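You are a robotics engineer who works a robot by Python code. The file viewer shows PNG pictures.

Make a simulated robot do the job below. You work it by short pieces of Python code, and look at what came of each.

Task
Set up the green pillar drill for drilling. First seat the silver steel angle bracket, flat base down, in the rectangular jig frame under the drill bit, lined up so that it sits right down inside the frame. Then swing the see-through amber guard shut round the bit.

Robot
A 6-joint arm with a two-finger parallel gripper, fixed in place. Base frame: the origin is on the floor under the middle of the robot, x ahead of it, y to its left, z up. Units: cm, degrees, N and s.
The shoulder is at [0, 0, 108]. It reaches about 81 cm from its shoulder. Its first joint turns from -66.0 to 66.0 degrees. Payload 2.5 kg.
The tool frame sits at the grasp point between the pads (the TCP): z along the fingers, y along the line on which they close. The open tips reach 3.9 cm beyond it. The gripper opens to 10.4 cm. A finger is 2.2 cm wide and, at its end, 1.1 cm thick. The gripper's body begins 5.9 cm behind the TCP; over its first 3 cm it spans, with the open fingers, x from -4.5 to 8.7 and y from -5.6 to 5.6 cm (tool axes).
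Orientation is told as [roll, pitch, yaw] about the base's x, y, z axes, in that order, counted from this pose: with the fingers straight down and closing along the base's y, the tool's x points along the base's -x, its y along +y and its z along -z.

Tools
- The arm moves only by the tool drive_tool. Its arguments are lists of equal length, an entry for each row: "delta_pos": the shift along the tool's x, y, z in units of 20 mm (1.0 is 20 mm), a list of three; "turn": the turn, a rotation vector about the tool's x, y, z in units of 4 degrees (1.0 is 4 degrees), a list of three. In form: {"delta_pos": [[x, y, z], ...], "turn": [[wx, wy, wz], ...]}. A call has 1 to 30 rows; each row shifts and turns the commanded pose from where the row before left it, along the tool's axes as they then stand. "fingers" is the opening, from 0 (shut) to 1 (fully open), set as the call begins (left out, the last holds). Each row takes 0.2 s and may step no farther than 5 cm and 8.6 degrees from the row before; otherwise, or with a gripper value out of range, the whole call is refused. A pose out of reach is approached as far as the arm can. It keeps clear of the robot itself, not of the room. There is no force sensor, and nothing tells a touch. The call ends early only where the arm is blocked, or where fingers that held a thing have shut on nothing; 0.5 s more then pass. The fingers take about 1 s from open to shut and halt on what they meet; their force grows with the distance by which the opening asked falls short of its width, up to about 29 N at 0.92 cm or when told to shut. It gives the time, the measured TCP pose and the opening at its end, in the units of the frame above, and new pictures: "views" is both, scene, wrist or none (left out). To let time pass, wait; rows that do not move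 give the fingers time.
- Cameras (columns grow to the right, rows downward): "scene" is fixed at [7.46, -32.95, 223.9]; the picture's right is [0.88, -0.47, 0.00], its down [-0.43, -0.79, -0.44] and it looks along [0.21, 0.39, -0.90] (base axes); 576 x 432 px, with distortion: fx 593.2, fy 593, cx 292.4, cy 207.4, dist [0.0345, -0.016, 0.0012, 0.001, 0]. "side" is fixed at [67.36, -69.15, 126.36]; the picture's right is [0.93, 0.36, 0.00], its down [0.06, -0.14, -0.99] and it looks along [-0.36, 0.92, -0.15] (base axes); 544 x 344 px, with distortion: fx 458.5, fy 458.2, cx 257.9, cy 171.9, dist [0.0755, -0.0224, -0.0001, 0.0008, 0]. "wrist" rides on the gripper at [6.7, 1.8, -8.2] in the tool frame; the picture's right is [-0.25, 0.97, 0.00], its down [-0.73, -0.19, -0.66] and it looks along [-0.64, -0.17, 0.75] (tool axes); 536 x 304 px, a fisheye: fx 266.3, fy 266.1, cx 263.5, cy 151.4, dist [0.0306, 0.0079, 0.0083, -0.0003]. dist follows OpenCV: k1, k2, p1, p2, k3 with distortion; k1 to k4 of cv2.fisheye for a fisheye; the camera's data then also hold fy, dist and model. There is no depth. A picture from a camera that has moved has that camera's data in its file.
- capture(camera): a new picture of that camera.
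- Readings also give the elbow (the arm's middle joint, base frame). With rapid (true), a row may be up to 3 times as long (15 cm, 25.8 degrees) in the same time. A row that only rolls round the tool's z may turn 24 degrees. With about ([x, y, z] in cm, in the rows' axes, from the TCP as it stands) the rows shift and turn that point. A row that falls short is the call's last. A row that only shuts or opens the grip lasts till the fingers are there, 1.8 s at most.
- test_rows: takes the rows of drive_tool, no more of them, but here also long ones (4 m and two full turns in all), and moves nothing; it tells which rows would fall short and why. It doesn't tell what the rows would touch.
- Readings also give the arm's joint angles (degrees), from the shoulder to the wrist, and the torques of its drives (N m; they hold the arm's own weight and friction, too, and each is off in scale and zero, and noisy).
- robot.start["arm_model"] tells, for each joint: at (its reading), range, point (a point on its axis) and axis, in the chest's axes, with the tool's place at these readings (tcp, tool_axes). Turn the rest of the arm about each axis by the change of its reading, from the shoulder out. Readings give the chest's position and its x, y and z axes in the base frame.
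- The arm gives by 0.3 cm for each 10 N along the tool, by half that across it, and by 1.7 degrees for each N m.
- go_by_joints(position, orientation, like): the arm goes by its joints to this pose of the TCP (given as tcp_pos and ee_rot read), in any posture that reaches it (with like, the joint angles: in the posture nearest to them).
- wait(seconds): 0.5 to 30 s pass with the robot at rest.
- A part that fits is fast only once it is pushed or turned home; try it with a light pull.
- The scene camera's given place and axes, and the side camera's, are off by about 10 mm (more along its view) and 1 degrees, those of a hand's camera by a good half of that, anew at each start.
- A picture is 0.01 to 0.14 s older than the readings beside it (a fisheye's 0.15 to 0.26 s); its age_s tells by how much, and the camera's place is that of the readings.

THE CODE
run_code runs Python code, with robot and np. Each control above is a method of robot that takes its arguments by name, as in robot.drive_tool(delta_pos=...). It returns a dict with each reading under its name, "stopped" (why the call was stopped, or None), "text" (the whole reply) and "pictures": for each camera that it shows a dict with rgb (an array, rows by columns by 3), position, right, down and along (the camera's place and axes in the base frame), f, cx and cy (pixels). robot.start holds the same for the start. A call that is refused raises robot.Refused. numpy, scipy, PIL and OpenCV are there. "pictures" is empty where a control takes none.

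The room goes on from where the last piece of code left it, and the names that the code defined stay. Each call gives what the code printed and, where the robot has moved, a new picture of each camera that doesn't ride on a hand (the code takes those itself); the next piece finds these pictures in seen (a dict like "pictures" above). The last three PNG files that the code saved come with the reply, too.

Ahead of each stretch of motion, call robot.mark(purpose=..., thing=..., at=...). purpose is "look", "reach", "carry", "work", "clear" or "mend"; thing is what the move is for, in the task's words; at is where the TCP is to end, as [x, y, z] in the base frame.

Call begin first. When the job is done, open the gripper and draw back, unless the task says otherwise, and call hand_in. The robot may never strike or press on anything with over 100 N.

Request:
begin()

```text
The code runs in /workdir/runs/start0.
clock: 0.0
tcp_pos: [29.09, -2.57, 128.25]
ee_rot: [-0.1, 0.0, 0.0]
width: 10.39
joint angles: [5.0, 0.8, 0.0, 77.5, -45.0, 127.0, -50.1]
joint torques: [0.25, -5.51, 0.15, -4.7, -0.01, 0.08, 0.01]
elbow: [3.09, -0.32, 140.83]
chest position: [0.04, 0.03, 108.04]
chest axes: [[1.0, 0.0, 0.0], [0.0, 1.0, 0.0], [0.0, 0.0, 1.0]]
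at 0 s; pictures: scene, side
```

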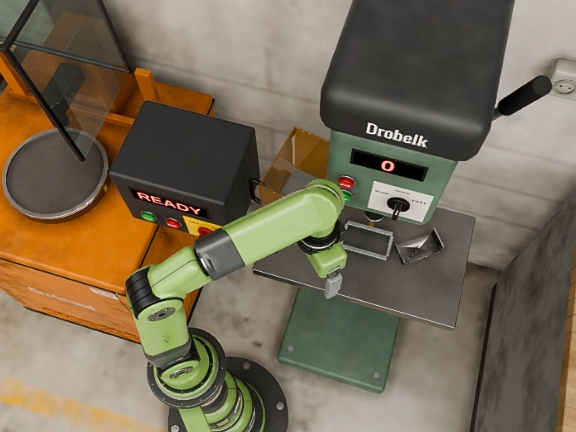

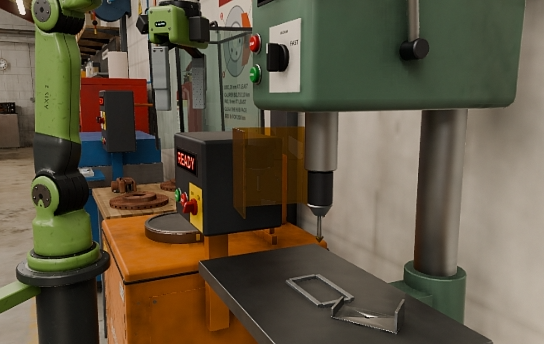

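```python
import cv2, json
from PIL import Image
st=robot.start
print({k:v for k,v in st.items() if k not in('pictures',)})
P={}
for c in ['scene','side','wrist']:
    r=robot.capture(camera=c)
    P[c]=r['pictures'][c]
    print(c,{k:v for k,v in P[c].items() if k!='rgb'})
def crop(p,box,s,name):
    im=Image.fromarray(p['rgb'] if isinstance(p,dict) else p).crop(box)
    im=im.resize((im.width*s,im.height*s),Image.BICUBIC); im.save(name)
crop(P['scene'],(230,110,490,340),4,'a.png')
crop(P['side'],(190,100,470,344),4,'b.png')
crop(P['wrist'],(0,0,536,304),2,'c.png')
```

```text
{'stopped': None, 'text': 'clock: 0.0\ntcp_pos: [29.09, -2.57, 128.25]\nee_rot: [-0.1, 0.0, 0.0]\nwidth: 10.39\njoint angles: [5.0, 0.8, 0.0, 77.5, -45.0, 127.0, -50.1]\njoint torques: [0.25, -5.51, 0.15, -4.7, -0.01, 0.08, 0.01]\nelbow: [3.09, -0.32, 140.83]\nchest position: [0.04, 0.03, 108.04]\nchest axes: [[1.0, 0.0, 0.0], [0.0, 1.0, 0.0], [0.0, 0.0, 1.0]]', 'clock': 0.0, 'tcp_pos': [29.09, -2.57, 128.25], 'ee_rot': [-0.1, 0.0, 0.0], 'width': 10.39, 'joint angles': [5.0, 0.8, 0.0, 77.5, -45.0, 127.0, -50.1], 'joint torques': [0.25, -5.51, 0.15, -4.7, -0.01, 0.08, 0.01], 'elbow': [3.09, -0.32, 140.83], 'chest position': [0.04, 0.03, 108.04], 'chest axes': [[1.0, 0.0, 0.0], [0.0, 1.0, 0.0], [0.0, 0.0, 1.0]], 'arm_model': {'at': [5.01, 0.84, 0.0, 77.54, -45.02, 126.97, -50.06], 'range': [[-64.0, 64.0], [-84.0, 118.0], [0.0, 0.0], [2.0, 147.0], [-164.0, 164.0], [-164.0, 164.0], [-172.0, 172.0]], 'point': [[0.0, 0.0, -11.5], [0.0, 0.0, 0.0], [0.14, -0.01, 9.9], [3.21, -0.28, 32.96], [11.09, -0.97, 37.38], [29.0, -2.54, 41.08], [29.01, -2.54, 34.68]], 'axis': [[0.0, 0.0, -1.0], [0.0873, 0.9962, 0.0], [0.0, 0.0, 0.0], [0.0873, 0.9962, 0.0], [0.9757, -0.0856, 0.2015], [0.6644, 0.5562, -0.4992], [0.0008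, 0.0008, -1.0]], 'slides': [False, False, False, False, False, False, False], 'tcp': [29.02, -2.53, 20.23], 'tool_axes': [[-1.0, 0.0002, -0.0008], [0.0002, 1.0, 0.0008], [0.0008, 0.0008, -1.0]]}}
scene {'position': array([  7.46, -32.95, 223.9 ]), 'right': array([ 0.8801, -0.4749,  0.    ]), 'down': array([-0.4269, -0.7913, -0.4377]), 'along': array([ 0.2079,  0.3852, -0.8991]), 'f': 593.2, 'cx': 292.4, 'cy': 207.4, 'fy': 593.0, 'dist': array([ 0.0345, -0.016 ,  0.0012,  0.001 ,  0.    ]), 'model': 'radial', 'age_s': 0.093}
side {'position': array([ 67.36, -69.15, 126.36]), 'right': array([0.9317, 0.3632, 0.    ]), 'down': array([ 0.0551, -0.1413, -0.9884]), 'along': array([-0.359 ,  0.9209, -0.1517]), 'f': 458.5, 'cx': 257.9, 'cy': 171.9, 'fy': 458.2, 'dist': array([ 0.0755, -0.0224, -0.0001,  0.0008,  0.    ]), 'model': 'radial', 'age_s': 0.099}
wrist {'position': array([ 22.29,  -0.91, 136.47]), 'right': array([ 2.531e-01,  9.674e-01, -1.000e-04]), 'down': array([ 0.7293, -0.1907,  0.6572]), 'along': array([ 0.6358, -0.1664, -0.7538]), 'f': 266.3, 'cx': 263.5, 'cy': 151.4, 'fy': 266.1, 'dist': array([ 0.0306,  0.0079,  0.0083, -0.0003]), 'model': 'fisheye', 'age_s': 0.189}
at 0 s; pictures: a.png, b.png, c.png
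```

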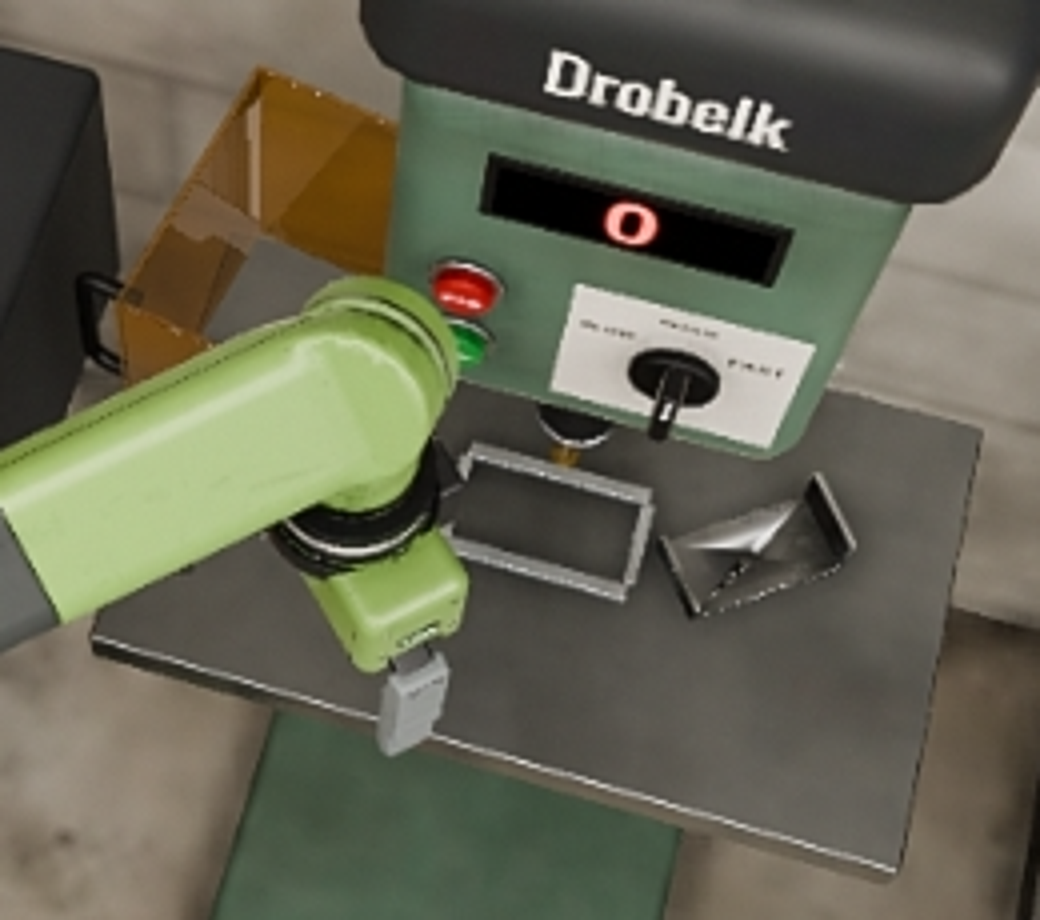

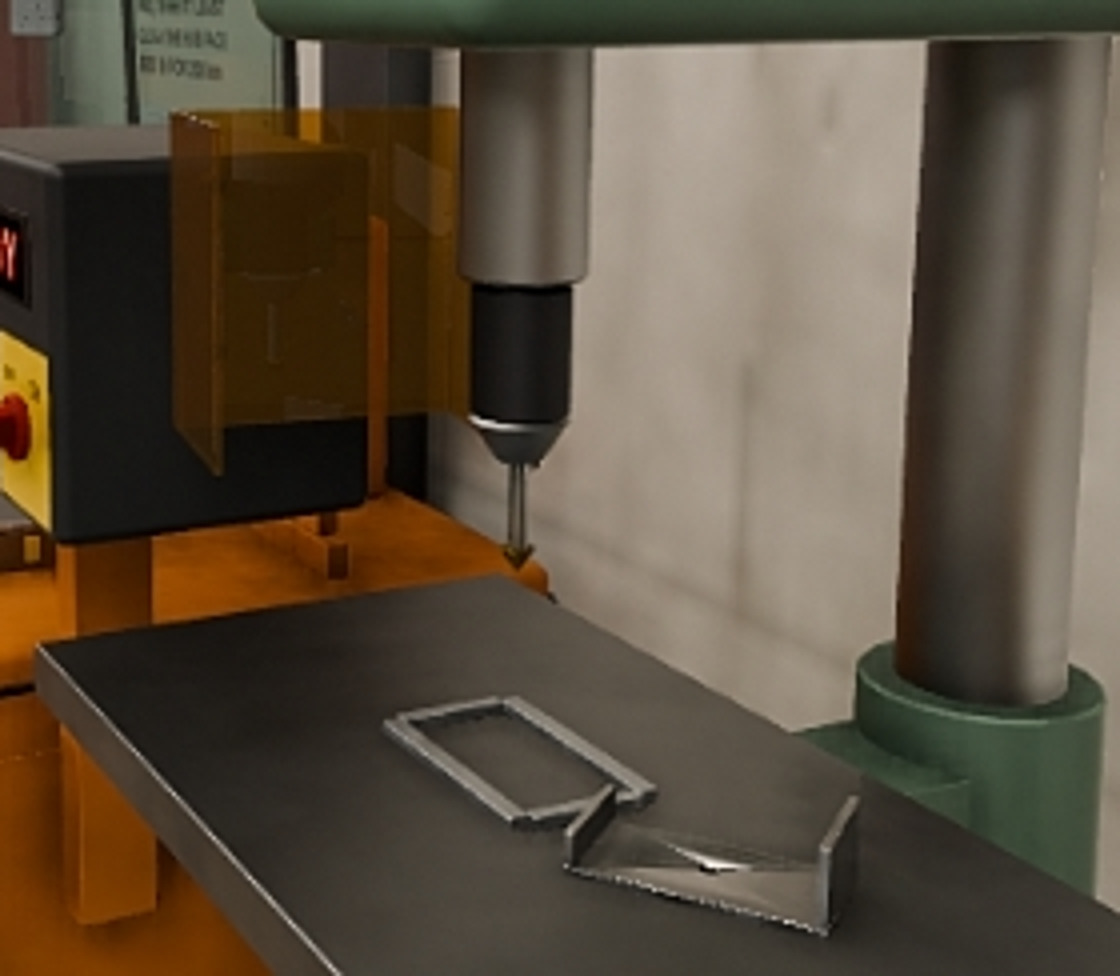

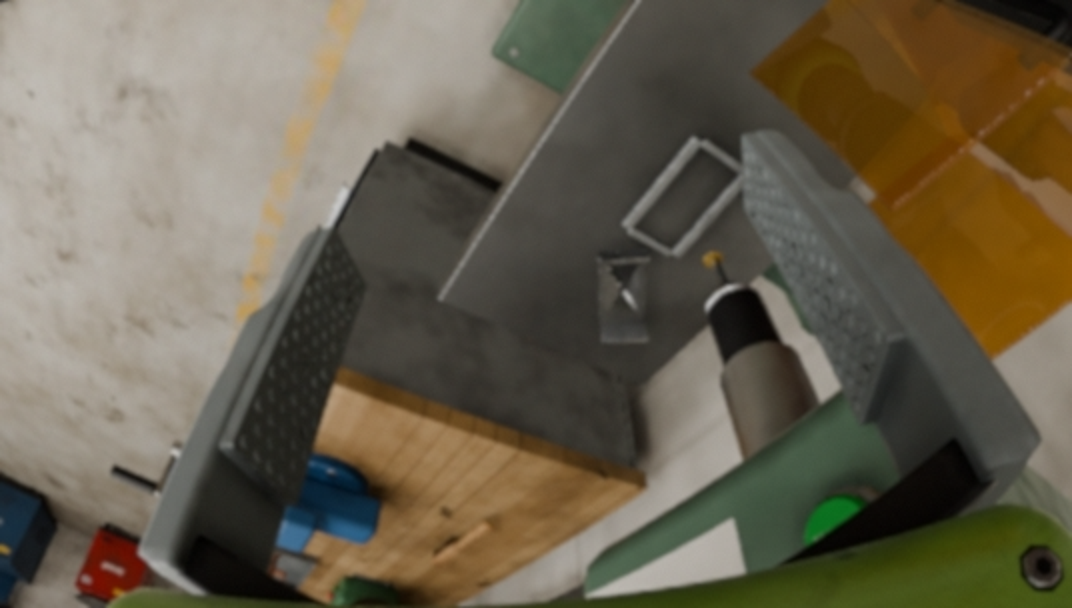

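```python
from scipy.spatial.transform import Rotation as Rot
from scipy.optimize import least_squares
def K(p): return np.array([[p['f'],0,p['cx']],[0,p['fy'],p['cy']],[0,0,1.]])
def Rc(p): return np.array([p['right'],p['down'],p['along']])
def proj(p,X):
    X=np.atleast_2d(np.array(X,float))
    Xc=(X-p['position'])@Rc(p).T
    if p['model']=='fisheye':
        r=np.hypot(Xc[:,0],Xc[:,1]); th=np.arctan2(r,Xc[:,2]); k=p['dist']
        td=th*(1+k[0]*th**2+k[1]*th**4+k[2]*th**6+k[3]*th**8)
        s=td/np.maximum(r,1e-9)
        return np.c_[p['f']*Xc[:,0]*s+p['cx'],p['fy']*Xc[:,1]*s+p['cy']]
    uv,_=cv2.projectPoints(Xc,np.zeros(3),np.zeros(3),K(p),np.array(p['dist']))
    return uv[:,0]
def ray(p,uv):
    a=np.array([[uv]],float)
    if p['model']=='fisheye': n=cv2.fisheye.undistortPoints(a,K(p),np.array(p['dist']))
    else: n=cv2.undistortPoints(a,K(p),np.array(p['dist']))
    d=np.r_[n[0,0],1]@Rc(p); return d/np.linalg.norm(d)
def tri(obs):
    A=np.zeros((3,3));b=np.zeros(3)
    for p,uv in obs:
        d=ray(p,uv);M=np.eye(3)-np.outer(d,d);A+=M;b+=M@p['position']
    X=np.linalg.solve(A,b)
    return X,[np.round(proj(p,X)[0]-uv,1) for p,uv in obs]
def onz(p,uv,z):
    d=ray(p,uv);return p['position']+d*(z-p['position'][2])/d[2]
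def avg(c,n=8):
    ps=[robot.capture(camera=c)['pictures'][c] for i in range(n)]
    p=dict(ps[-1]);p['rgb']=np.mean([q['rgb'].astype(float) for q in ps],0).round().astype(np.uint8);return p
def gcrop(p,box,s,name,step=10,gain=1.0,pts=None,lines=None):
    rgb=p['rgb']
    x0,y0,x1,y1=box
    im=cv2.resize(rgb[y0:y1,x0:x1],None,fx=s,fy=s,interpolation=cv2.INTER_CUBIC)
    im=np.clip(im*float(gain),0,255).astype(np.uint8).copy()
    for x in range((x0//step+1)*step,x1,step):
        X=int((x-x0+.5)*s);cv2.line(im,(X,0),(X,8),(0,255,255),1);cv2.putText(im,str(x),(X-12,20),0,.38,(0,255,255),1)
    for y in range((y0//step+1)*step,y1,step):
        Y=int((y-y0+.5)*s);cv2.line(im,(0,Y),(8,Y),(0,255,255),1);cv2.putText(im,str(y),(10,Y+4),0,.38,(0,255,255),1)
    f=lambda q:(int(round((q[0]-x0+.5)*s)),int(round((q[1]-y0+.5)*s)))
    if pts is not None:
        for q in pts: cv2.circle(im,f(q),3,(255,0,0),1)
    if lines is not None:
        for L in lines:
            L=np.array(L,float)
            for a,b in zip(L[:-1],L[1:]):
                uv=proj(p,np.linspace(a,b,8))
                for u,v in zip(uv[:-1],uv[1:]): cv2.line(im,f(u),f(v),(255,0,0),1,cv2.LINE_AA)
    Image.fromarray(im).save(name)
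for c in P: P[c]=avg(c)
P0=dict(P)
gcrop(P['scene'],(335,210,455,275),10,'a.png',gain=1.4)
gcrop(P['side'],(280,265,420,340),9,'b.png',gain=1.6)
gcrop(P['wrist'],(285,60,385,180),9,'c.png',gain=1.5)
```

```text
at 0 s; pictures: a.png, b.png, c.png
```

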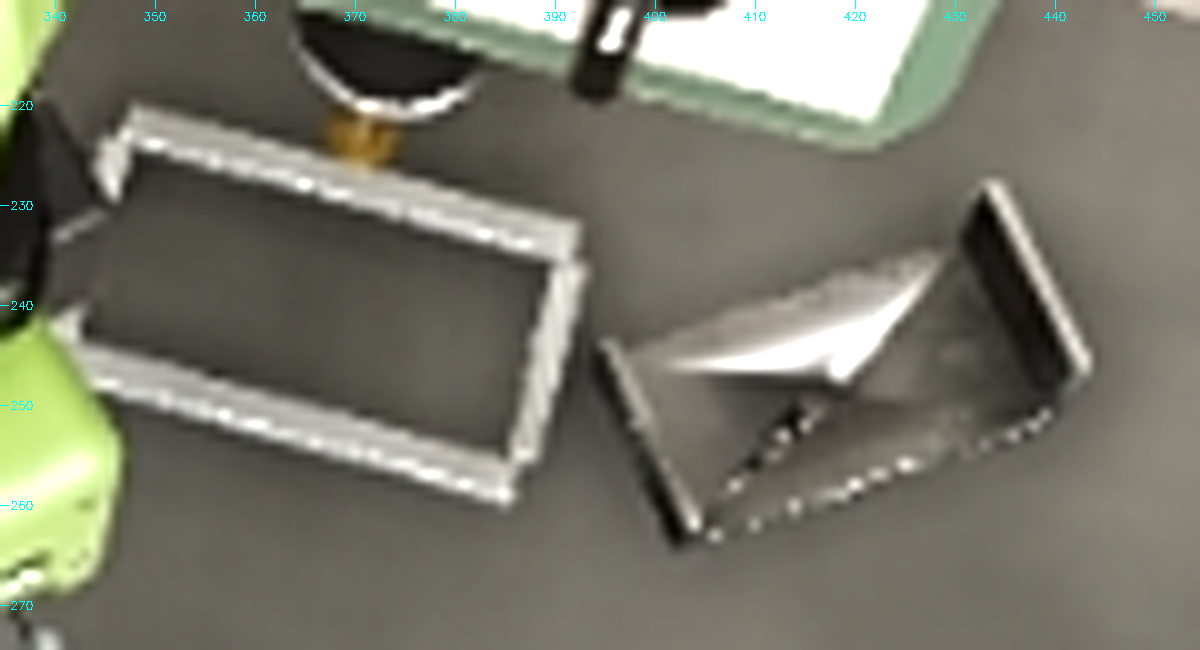

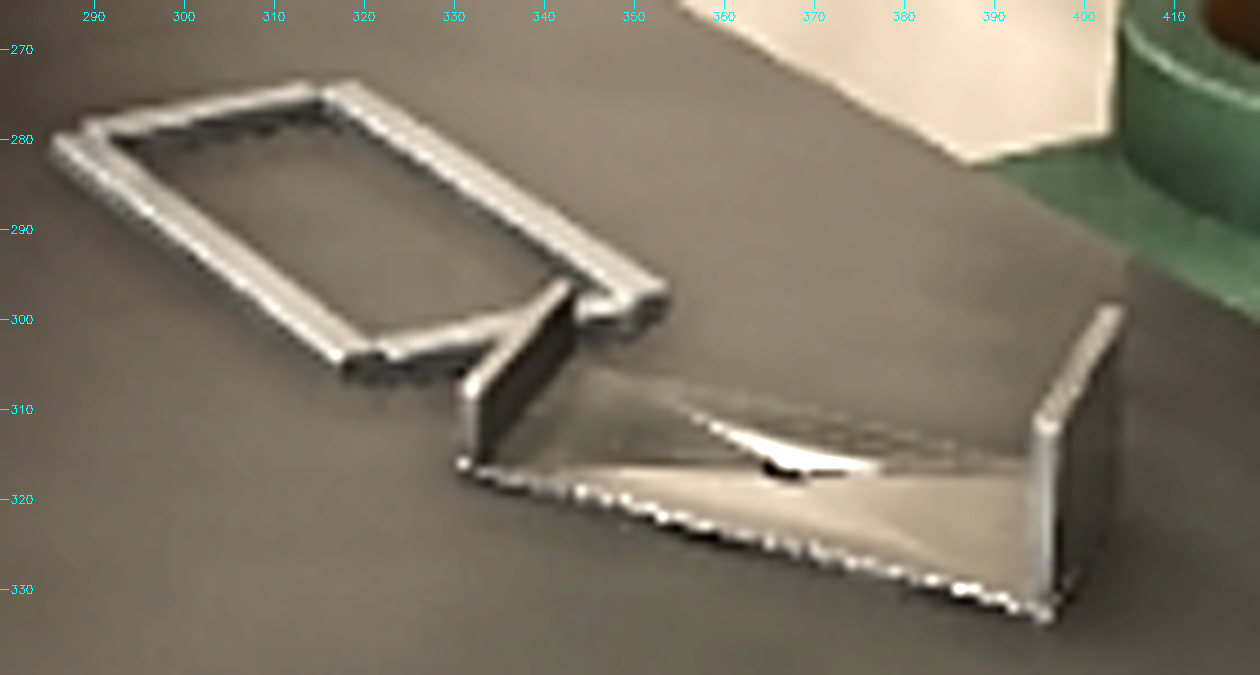

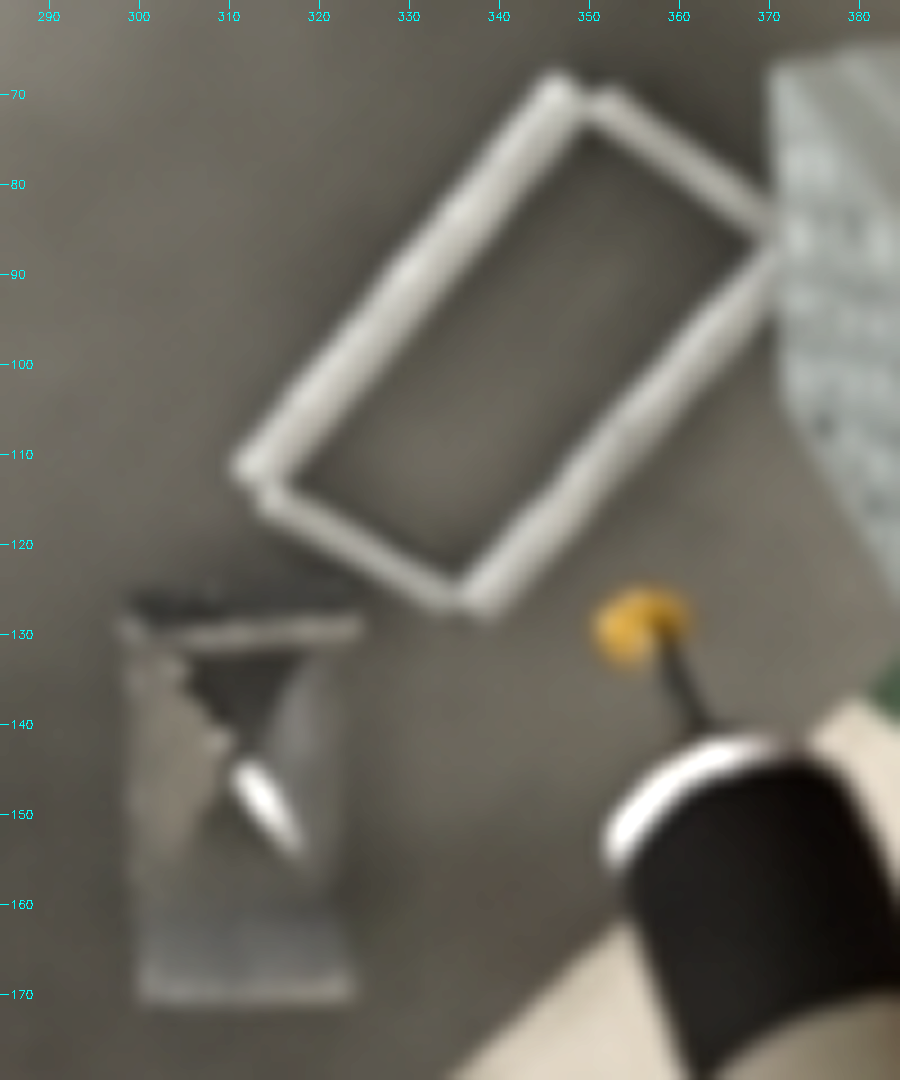

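```python
np.set_printoptions(precision=2,suppress=True,linewidth=150)
S,D,W=P['scene'],P['side'],P['wrist']
obs={
'tall_far':[(S,(433.7,227.8)),(D,(403.2,299)),(W,(323.5,169.5))],
'tall_near':[(S,(443.2,246.2)),(D,(395.7,311.3)),(W,(300.5,169.7))],
'short_far':[(S,(395.3,244)),(D,(342.3,296)),(W,(324.5,129))],
'short_near':[(S,(404,262.3)),(D,(331.8,307.8)),(W,(301,130.5))],
'jig_fr':[(S,(385.5,259.3)),(D,(317.5,304.3)),(W,(311,111.5))],
'jig_br':[(S,(392.3,232)),(D,(353.3,296.5)),(W,(339,128))],
'jig_fl':[(D,(285.5,280)),(W,(346,68))],
'jig_bl':[(S,(348,220.3)),(D,(318.5,274))],
'bit':[(S,(370.7,223.5)),(D,(319.3,238.5)),(W,(355.8,129))],
'tab_fl':[(S,(253,269)),(D,(199.5,261.5))],
'tab_fr':[(S,(454,327.5)),(W,(220,149))],
}
for k,o in obs.items(): print(k,*tri(o))
gcrop(S,(240,115,350,225),9,'a.png',gain=1.6)
gcrop(D,(220,105,350,250),7,'b.png',gain=2.2)
gcrop(W,(360,0,536,200),5,'c.png',gain=1.5)
```

```text
tall_far [63.69  1.31 96.63] [array([ 0.5, -0.8]), array([ 0.4, -0.9]), array([-0.9, -1.3])]
tall_near [62.93 -3.52 96.49] [array([ 0.1, -0.7]), array([-0.2,  0.1]), array([-0.6, -0.2])]
short_far [54.25  2.69 94.91] [array([ 0.5, -1.3]), array([ 0.4, -0.7]), array([-1.7, -1.6])]
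short_near [53.58 -1.98 94.77] [array([ 0.2, -1.6]), array([ 0.8, -0.6]), array([-2.2, -1.6])]
jig_fr [50.58  0.81 93.6 ] [array([ 0.5, -1. ]), array([ 0.3, -0.4]), array([-1.2, -1.3])]
jig_br [55.59  5.83 93.82] [array([ 0.4, -0.7]), array([ 0.9, -1. ]), array([-1.2, -1.5])]
jig_fl [42.88  8.38 93.83] [array([ 1.4, -0.8]), array([-1. , -1.3])]
jig_bl [47.67 13.37 93.74] [array([-0.1,  0.2]), array([ 0.3, -0.1])]
bit [ 49.23   7.14 102.86] [array([ 0.8, -0.8]), array([ 0.5, -1.1]), array([-1.3, -2.4])]
tab_fl [21.98 13.42 92.85] [array([-0.1,  0.3]), array([ 0.4, -0.1])]
tab_fr [ 55.74 -19.78  92.66] [array([ 0.7, -1.8]), array([-1.5, -1.3])]
at 0 s; pictures: a.png, b.png, c.png
```

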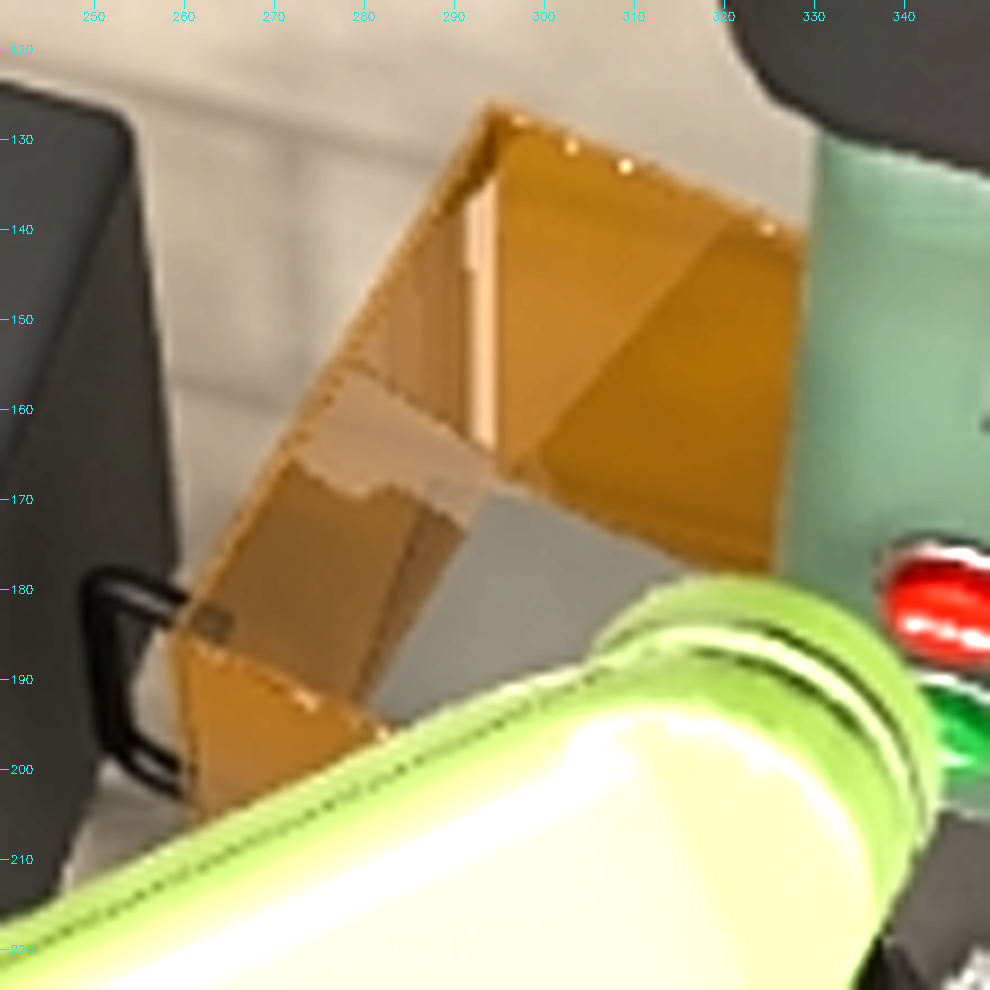

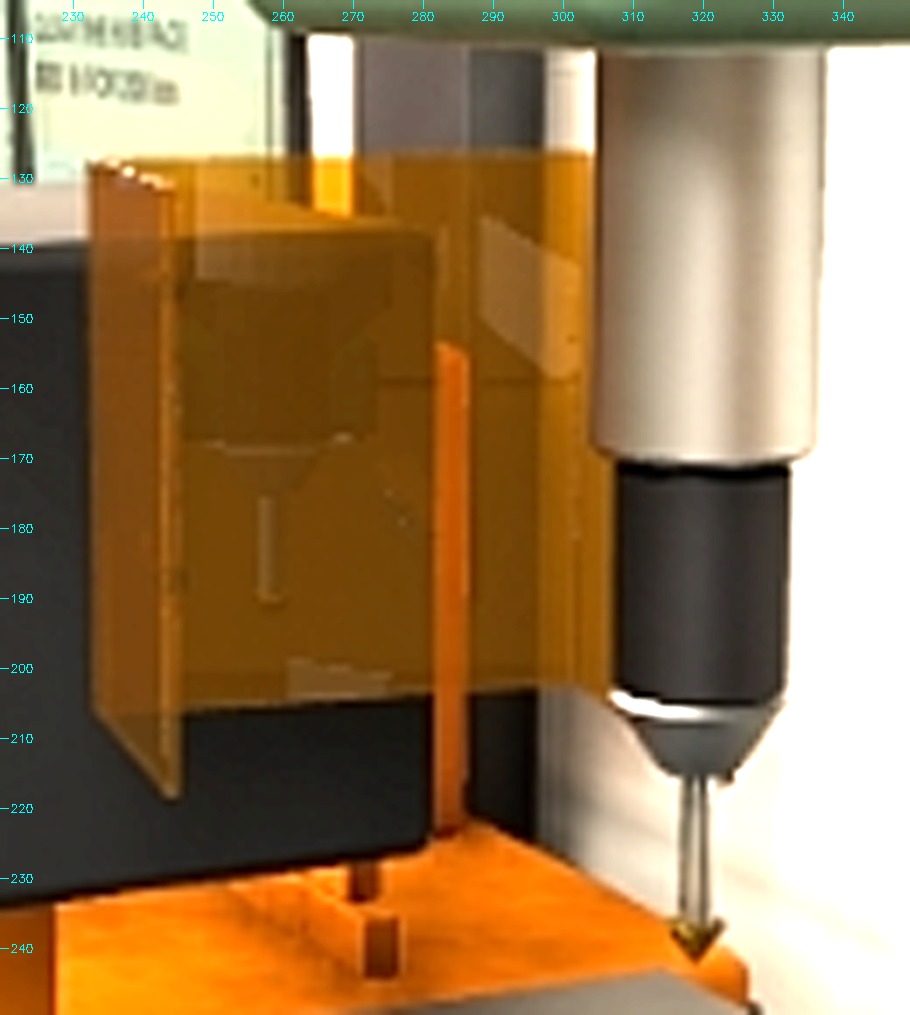

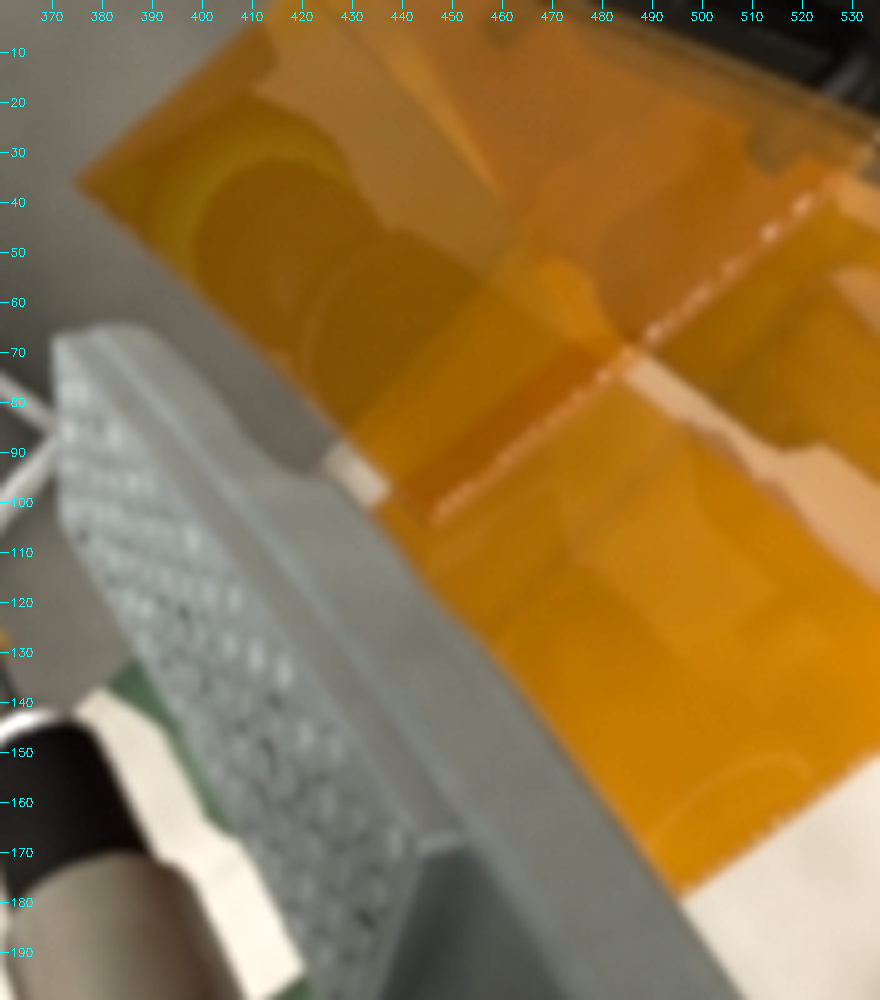

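```python
obs.update({
'g_top_free':[(S,(258.5,185.3)),(D,(232.8,127.8))],
'g_top_h':[(S,(294.3,126)),(D,(301,126.5))],
'g_bot_h':[(S,(294.5,167)),(D,(301,203))],
'g_edge_top':[(D,(244.5,131.5)),(W,(443,106))],
'g_edge_bot':[(D,(244.5,219)),(W,(374.5,36))],
})
for k,o in obs.items():
    if k[0]=='g': print(k,*tri(o))
gcrop(S,(300,40,576,250),4,'a.png',gain=1.3)
gcrop(D,(230,0,544,150),4,'b.png',gain=1.8)
gcrop(D,(0,0,250,200),4,'c.png',gain=1.5)
```

```text
g_top_free [ 27.63  18.53 120.96] [array([-0.2,  0.3]), array([ 0.3, -0.1])]
g_top_h [ 40.12  27.17 121.14] [array([-1. ,  1.2]), array([ 1.3, -0.6])]
g_bot_h [ 40.3   27.16 104.19] [array([-0.6,  0.8]), array([ 1. , -0.4])]
g_edge_top [ 34.02   9.98 121.01] [array([ 1., -1.]), array([-1.8, -2.9])]
g_edge_bot [ 33.96  10.3  104.11] [array([ 1.7, -0.9]), array([-1.8, -2.3])]
at 0 s; pictures: a.png, b.png, c.png
```

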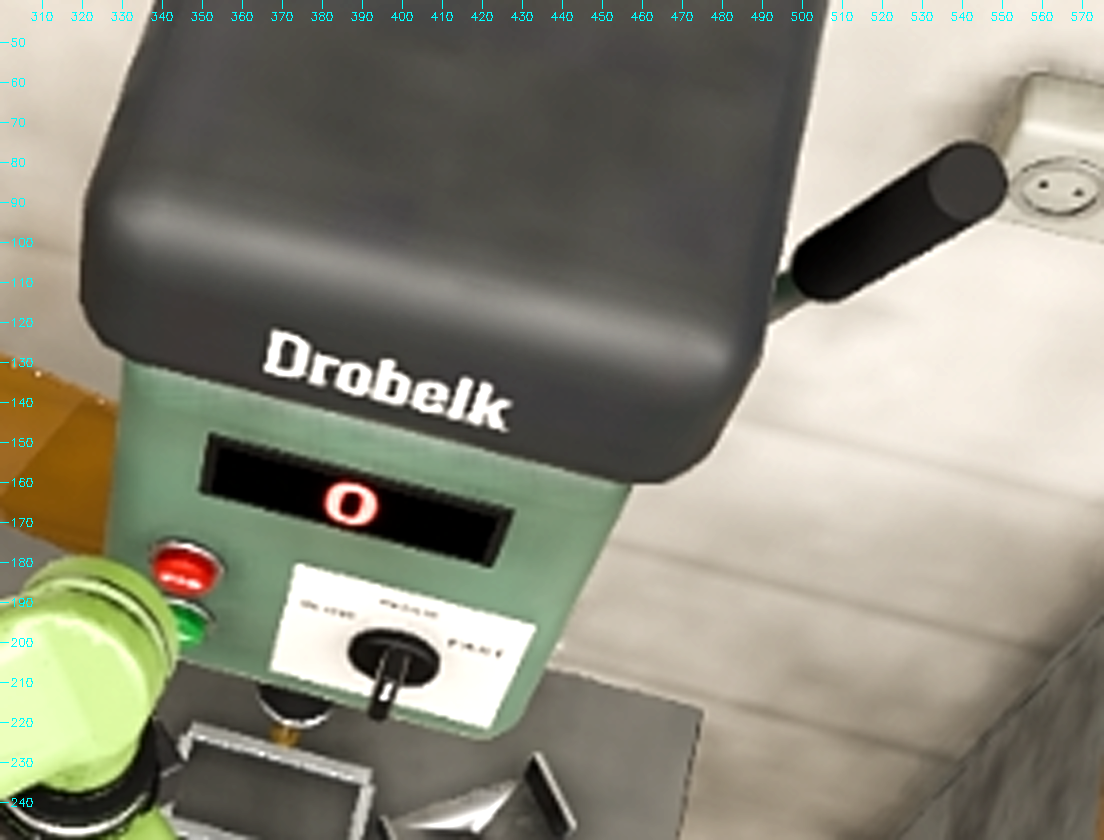

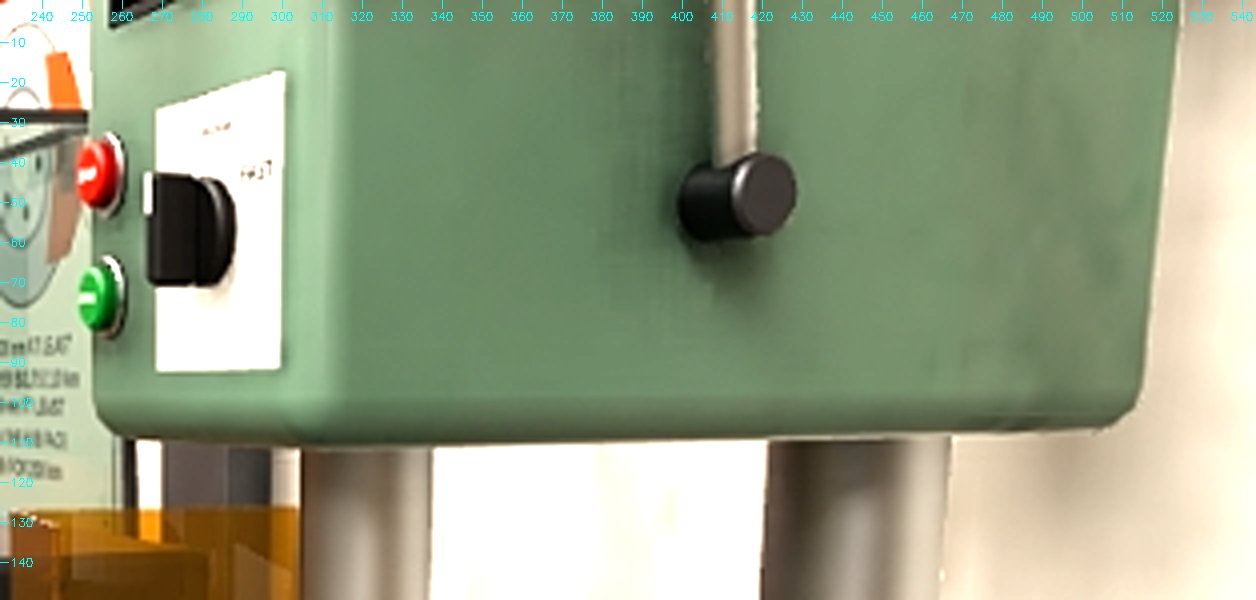

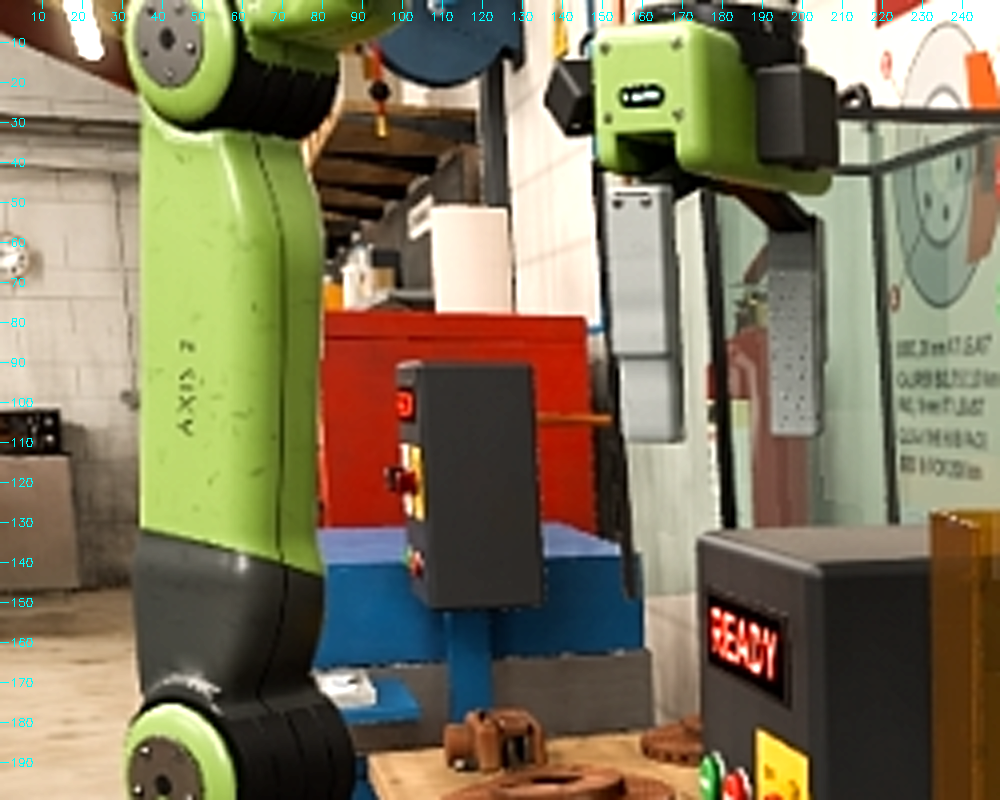

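```python
obs.update({
'lab_tl':[(S,(373.3,180.3)),(D,(268.5,26.5))],
'lab_tr':[(S,(433,195.7)),(D,(300.7,17))],
'lab_bl':[(S,(367.2,206.7)),(D,(268.5,92.3))],
'lab_br':[(S,(422.2,221.6)),(D,(299.5,91.5))],
'red':[(S,(344.8,184)),(D,(251.5,43)),],
'knobtip':[(S,(397.3,209.5)),(D,(266.5,42.5))],
})
for k,o in obs.items():
    if k[0] in 'lrk': print(k,*tri(o))
# drill frame
O=np.array([49.2,7.1,0]);a=np.radians(45.5)
U=np.array([np.cos(a),np.sin(a),0]);V=np.array([-np.sin(a),np.cos(a),0])
def loc(X): X=np.array(X)-O;return np.array([X@U,X@V,X[2]])
for k,o in obs.items(): print(k,loc(tri(o)[0]))
print('base',loc([0,0,0]))
for z in (115,116,117,118): print('handle top',z,onz(S,(250.5,179),z),loc(onz(S,(250.5,179),z)),onz(S,(263,183.7),z))
for z in (107,108,109,110): print('handle bot',z,onz(S,(252.5,198.5),z))
print('tab br',loc(onz(S,(475,217),92.8)))
```

```text
lab_tl [ 41.42   1.91 138.  ] [array([ 0.1, -0.1]), array([-0.2,  0.1])]
lab_tr [ 48.61  -5.02 137.8 ] [array([ 0.5, -0.5]), array([-0.7,  0.4])]
lab_bl [ 41.55   1.91 127.84] [array([-0.1,  0.2]), array([ 0.3, -0.1])]
lab_br [ 48.72  -5.16 127.73] [array([ 0.2, -0.2]), array([-0.3,  0.1])]
red [ 37.58   4.37 135.97] [array([-0.1,  0.2]), array([ 0.2, -0.1])]
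knobtip [ 43.16  -3.47 134.92] [array([-0.2,  0.2]), array([ 0.3, -0.1])]
tall_far [  6.02 -14.4   96.63]
tall_near [  2.05 -17.23  96.49]
short_far [ 0.4  -6.69 94.91]
short_near [-3.41 -9.49 94.77]
jig_fr [-3.52 -5.39 93.6 ]
jig_br [ 3.57 -5.45 93.82]
jig_fl [-3.52  5.41 93.83]
jig_bl [ 3.39  5.49 93.74]
bit [  0.05   0.01 102.86]
tab_fl [-14.57  23.84  92.85]
tab_fr [-14.59 -23.51  92.66]
g_top_free [ -6.97  23.4  120.96]
g_top_h [  7.95  20.55 121.14]
g_bot_h [  8.07  20.41 104.19]
g_edge_top [ -8.59  12.84 121.01]
g_edge_bot [ -8.4   13.11 104.11]
lab_tl [ -9.15   1.91 138.  ]
lab_tr [ -9.05  -8.07 137.8 ]
lab_bl [ -9.06   1.82 127.84]
lab_br [ -9.08  -8.25 127.73]
red [-10.09   6.38 135.97]
knobtip [-11.78  -3.1  134.92]
base [-39.55  30.12   0.  ]
handle top 115 [ 28.07  23.68 115.  ] [ -2.99  26.69 115.  ] [ 29.86  21.45 115.  ]
handle top 116 [ 27.88  23.16 116.  ] [ -3.49  26.46 116.  ] [ 29.65  20.95 116.  ]
handle top 117 [ 27.69  22.64 117.  ] [ -3.99  26.23 117.  ] [ 29.45  20.45 117.  ]
handle top 118 [ 27.5   22.12 118.  ] [ -4.5   26.01 118.  ] [ 29.24  19.95 118.  ]
handle bot 107 [ 27.78  23.24 107.  ]
handle bot 108 [ 27.6   22.76 108.  ]
handle bot 109 [ 27.43  22.28 109.  ]
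handle bot 110 [ 27.25  21.8  110.  ]
tab br [ 13.35 -23.88  92.8 ]
at 0 s; pictures: none, as the robot has not moved
```

```python
R0=np.diag([-1.,1,-1])
def Rof(e): return Rot.from_euler('xyz',e,degrees=True).as_matrix()@R0
def eul(R): return Rot.from_matrix(R@R0).as_euler('xyz',degrees=True)
am=st['arm_model'];CH=np.array([0.04,0.03,108.04])
def fk(q):
    R=np.eye(3);t=np.zeros(3);pts=[]
    for i in range(7):
        p=np.array(am['point'][i]);ax=np.array(am['axis'][i]);pts.append(R@p+t+CH)
        if i==2: continue
        Ri=Rot.from_rotvec(ax/np.linalg.norm(ax)*np.radians(q[i]-am['at'][i])).as_matrix()
        t=R@(p-Ri@p)+t;R=R@Ri
    return R@np.array(am['tcp'])+t+CH,R@np.array(am['tool_axes']).T,np.array(pts)
idx=[0,1,3,4,5,6];rg=np.array(am['range'])
def ik(p,R,q0):
    def f(x):
        q=np.zeros(7);q[idx]=x;pp,RR,_=fk(q)
        return np.r_[pp-p,30*Rot.from_matrix(RR@R.T).as_rotvec()]
    s=least_squares(f,np.clip(np.array(q0)[idx],rg[idx,0]+.01,rg[idx,1]-.01),bounds=(rg[idx,0],rg[idx,1]))
    q=np.zeros(7);q[idx]=s.x;return q,np.linalg.norm(s.fun)
def Rh(az,tilt): return Rof([0,-tilt,az])
p0=np.array(st['tcp_pos']);Rs=Rof(st['ee_rot']);q0=np.array(st['joint angles'])
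def fingerlines(p,R,w):
    L=[]
    for s in(-1,1):
        L.append([p+R@np.array(v) for v in [(-1.1,s*w/2,-2),(-1.1,s*w/2,3.9),(1.1,s*w/2,3.9),(1.1,s*w/2,-2)]])
    return L
FL=fingerlines(p0,Rs,10.39)
gcrop(W,(60,40,536,304),3,'a.png',step=20,gain=1.4,lines=FL)
gcrop(D,(130,0,220,120),8,'b.png',gain=1.2,lines=FL)
gcrop(S,(290,215,360,310),10,'c.png',gain=1.2,lines=FL)
for tilt in (38,42,45):
  for nm,tip,az in [('C',[58.6,-.4,94.8],81.2),('C+4',[58.6,-.4,98.8],81.2),('A',[63.3,-1.1,95],81.2),('jig',[49.2,7.1,94.8],45.5)]:
    R=Rh(az,tilt);p=np.array(tip)-3.9*R[:,2];q,e=ik(p,R,q0);print(tilt,nm,p,q,round(e,2))
def rows_between(pa,Ra,pb,Rb):
    return (Ra.T@(pb-pa)/2).tolist(),(np.degrees(Rot.from_matrix(Ra.T@Rb).as_rotvec())/4).tolist()
R=Rh(81.2,42);pa=np.array([58.6,-.4,98.8])-3.9*R[:,2];pb=pa-[0,0,4]
r1=rows_between(p0,Rs,pa,R);r2=rows_between(pa,R,pb,R)
print(robot.test_rows(delta_pos=[r1[0],r2[0]],turn=[r1[1],r2[1]])['text'])
```

```text
38 C [58.23 -2.77 97.87] [  15.4    67.17    0.     37.13    7.47   99.54 -134.57] 0.0
38 C+4 [ 58.23  -2.77 101.87] [  15.4    65.65    0.     31.94    3.78  106.77 -133.79] 0.0
38 A [62.93 -3.47 98.07] [  14.95   79.31    0.     10.54    1.93  111.09 -130.84] 2.57
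38 jig [47.52  5.39 97.87] [   5.63   32.97    0.    110.11   61.99   35.32 -121.66] 0.0
42 C [58.2  -2.98 97.7 ] [  16.69   68.49    0.     36.63   10.48  101.15 -137.24] 0.0
42 C+4 [ 58.2   -2.98 101.7 ] [  16.69   66.65    0.     32.12    7.14  107.68 -136.09] 0.0
42 A [62.9  -3.68 97.9 ] [  16.15   80.33    0.     10.54    5.59  111.55 -132.36] 2.61
42 jig [47.37  5.24 97.7 ] [   7.18   33.49    0.    112.54   71.85   37.77 -134.  ] 0.0
45 C [58.18 -3.13 97.56] [  17.6    69.61    0.     36.08   12.58  102.56 -139.2 ] 0.0
45 C+4 [ 58.18  -3.13 101.56] [  17.6    67.54    0.     32.08    9.51  108.56 -137.81] 0.0
45 A [62.88 -3.83 97.76] [  17.     81.14    0.     10.54    8.27  111.95 -133.52] 2.65
45 jig [47.27  5.13 97.56] [   8.33   34.1     0.    114.2    77.88   40.45 -142.45] 0.0
every row is in reach
at 0 s; pictures: scene, side, a.png, b.png, c.png
```

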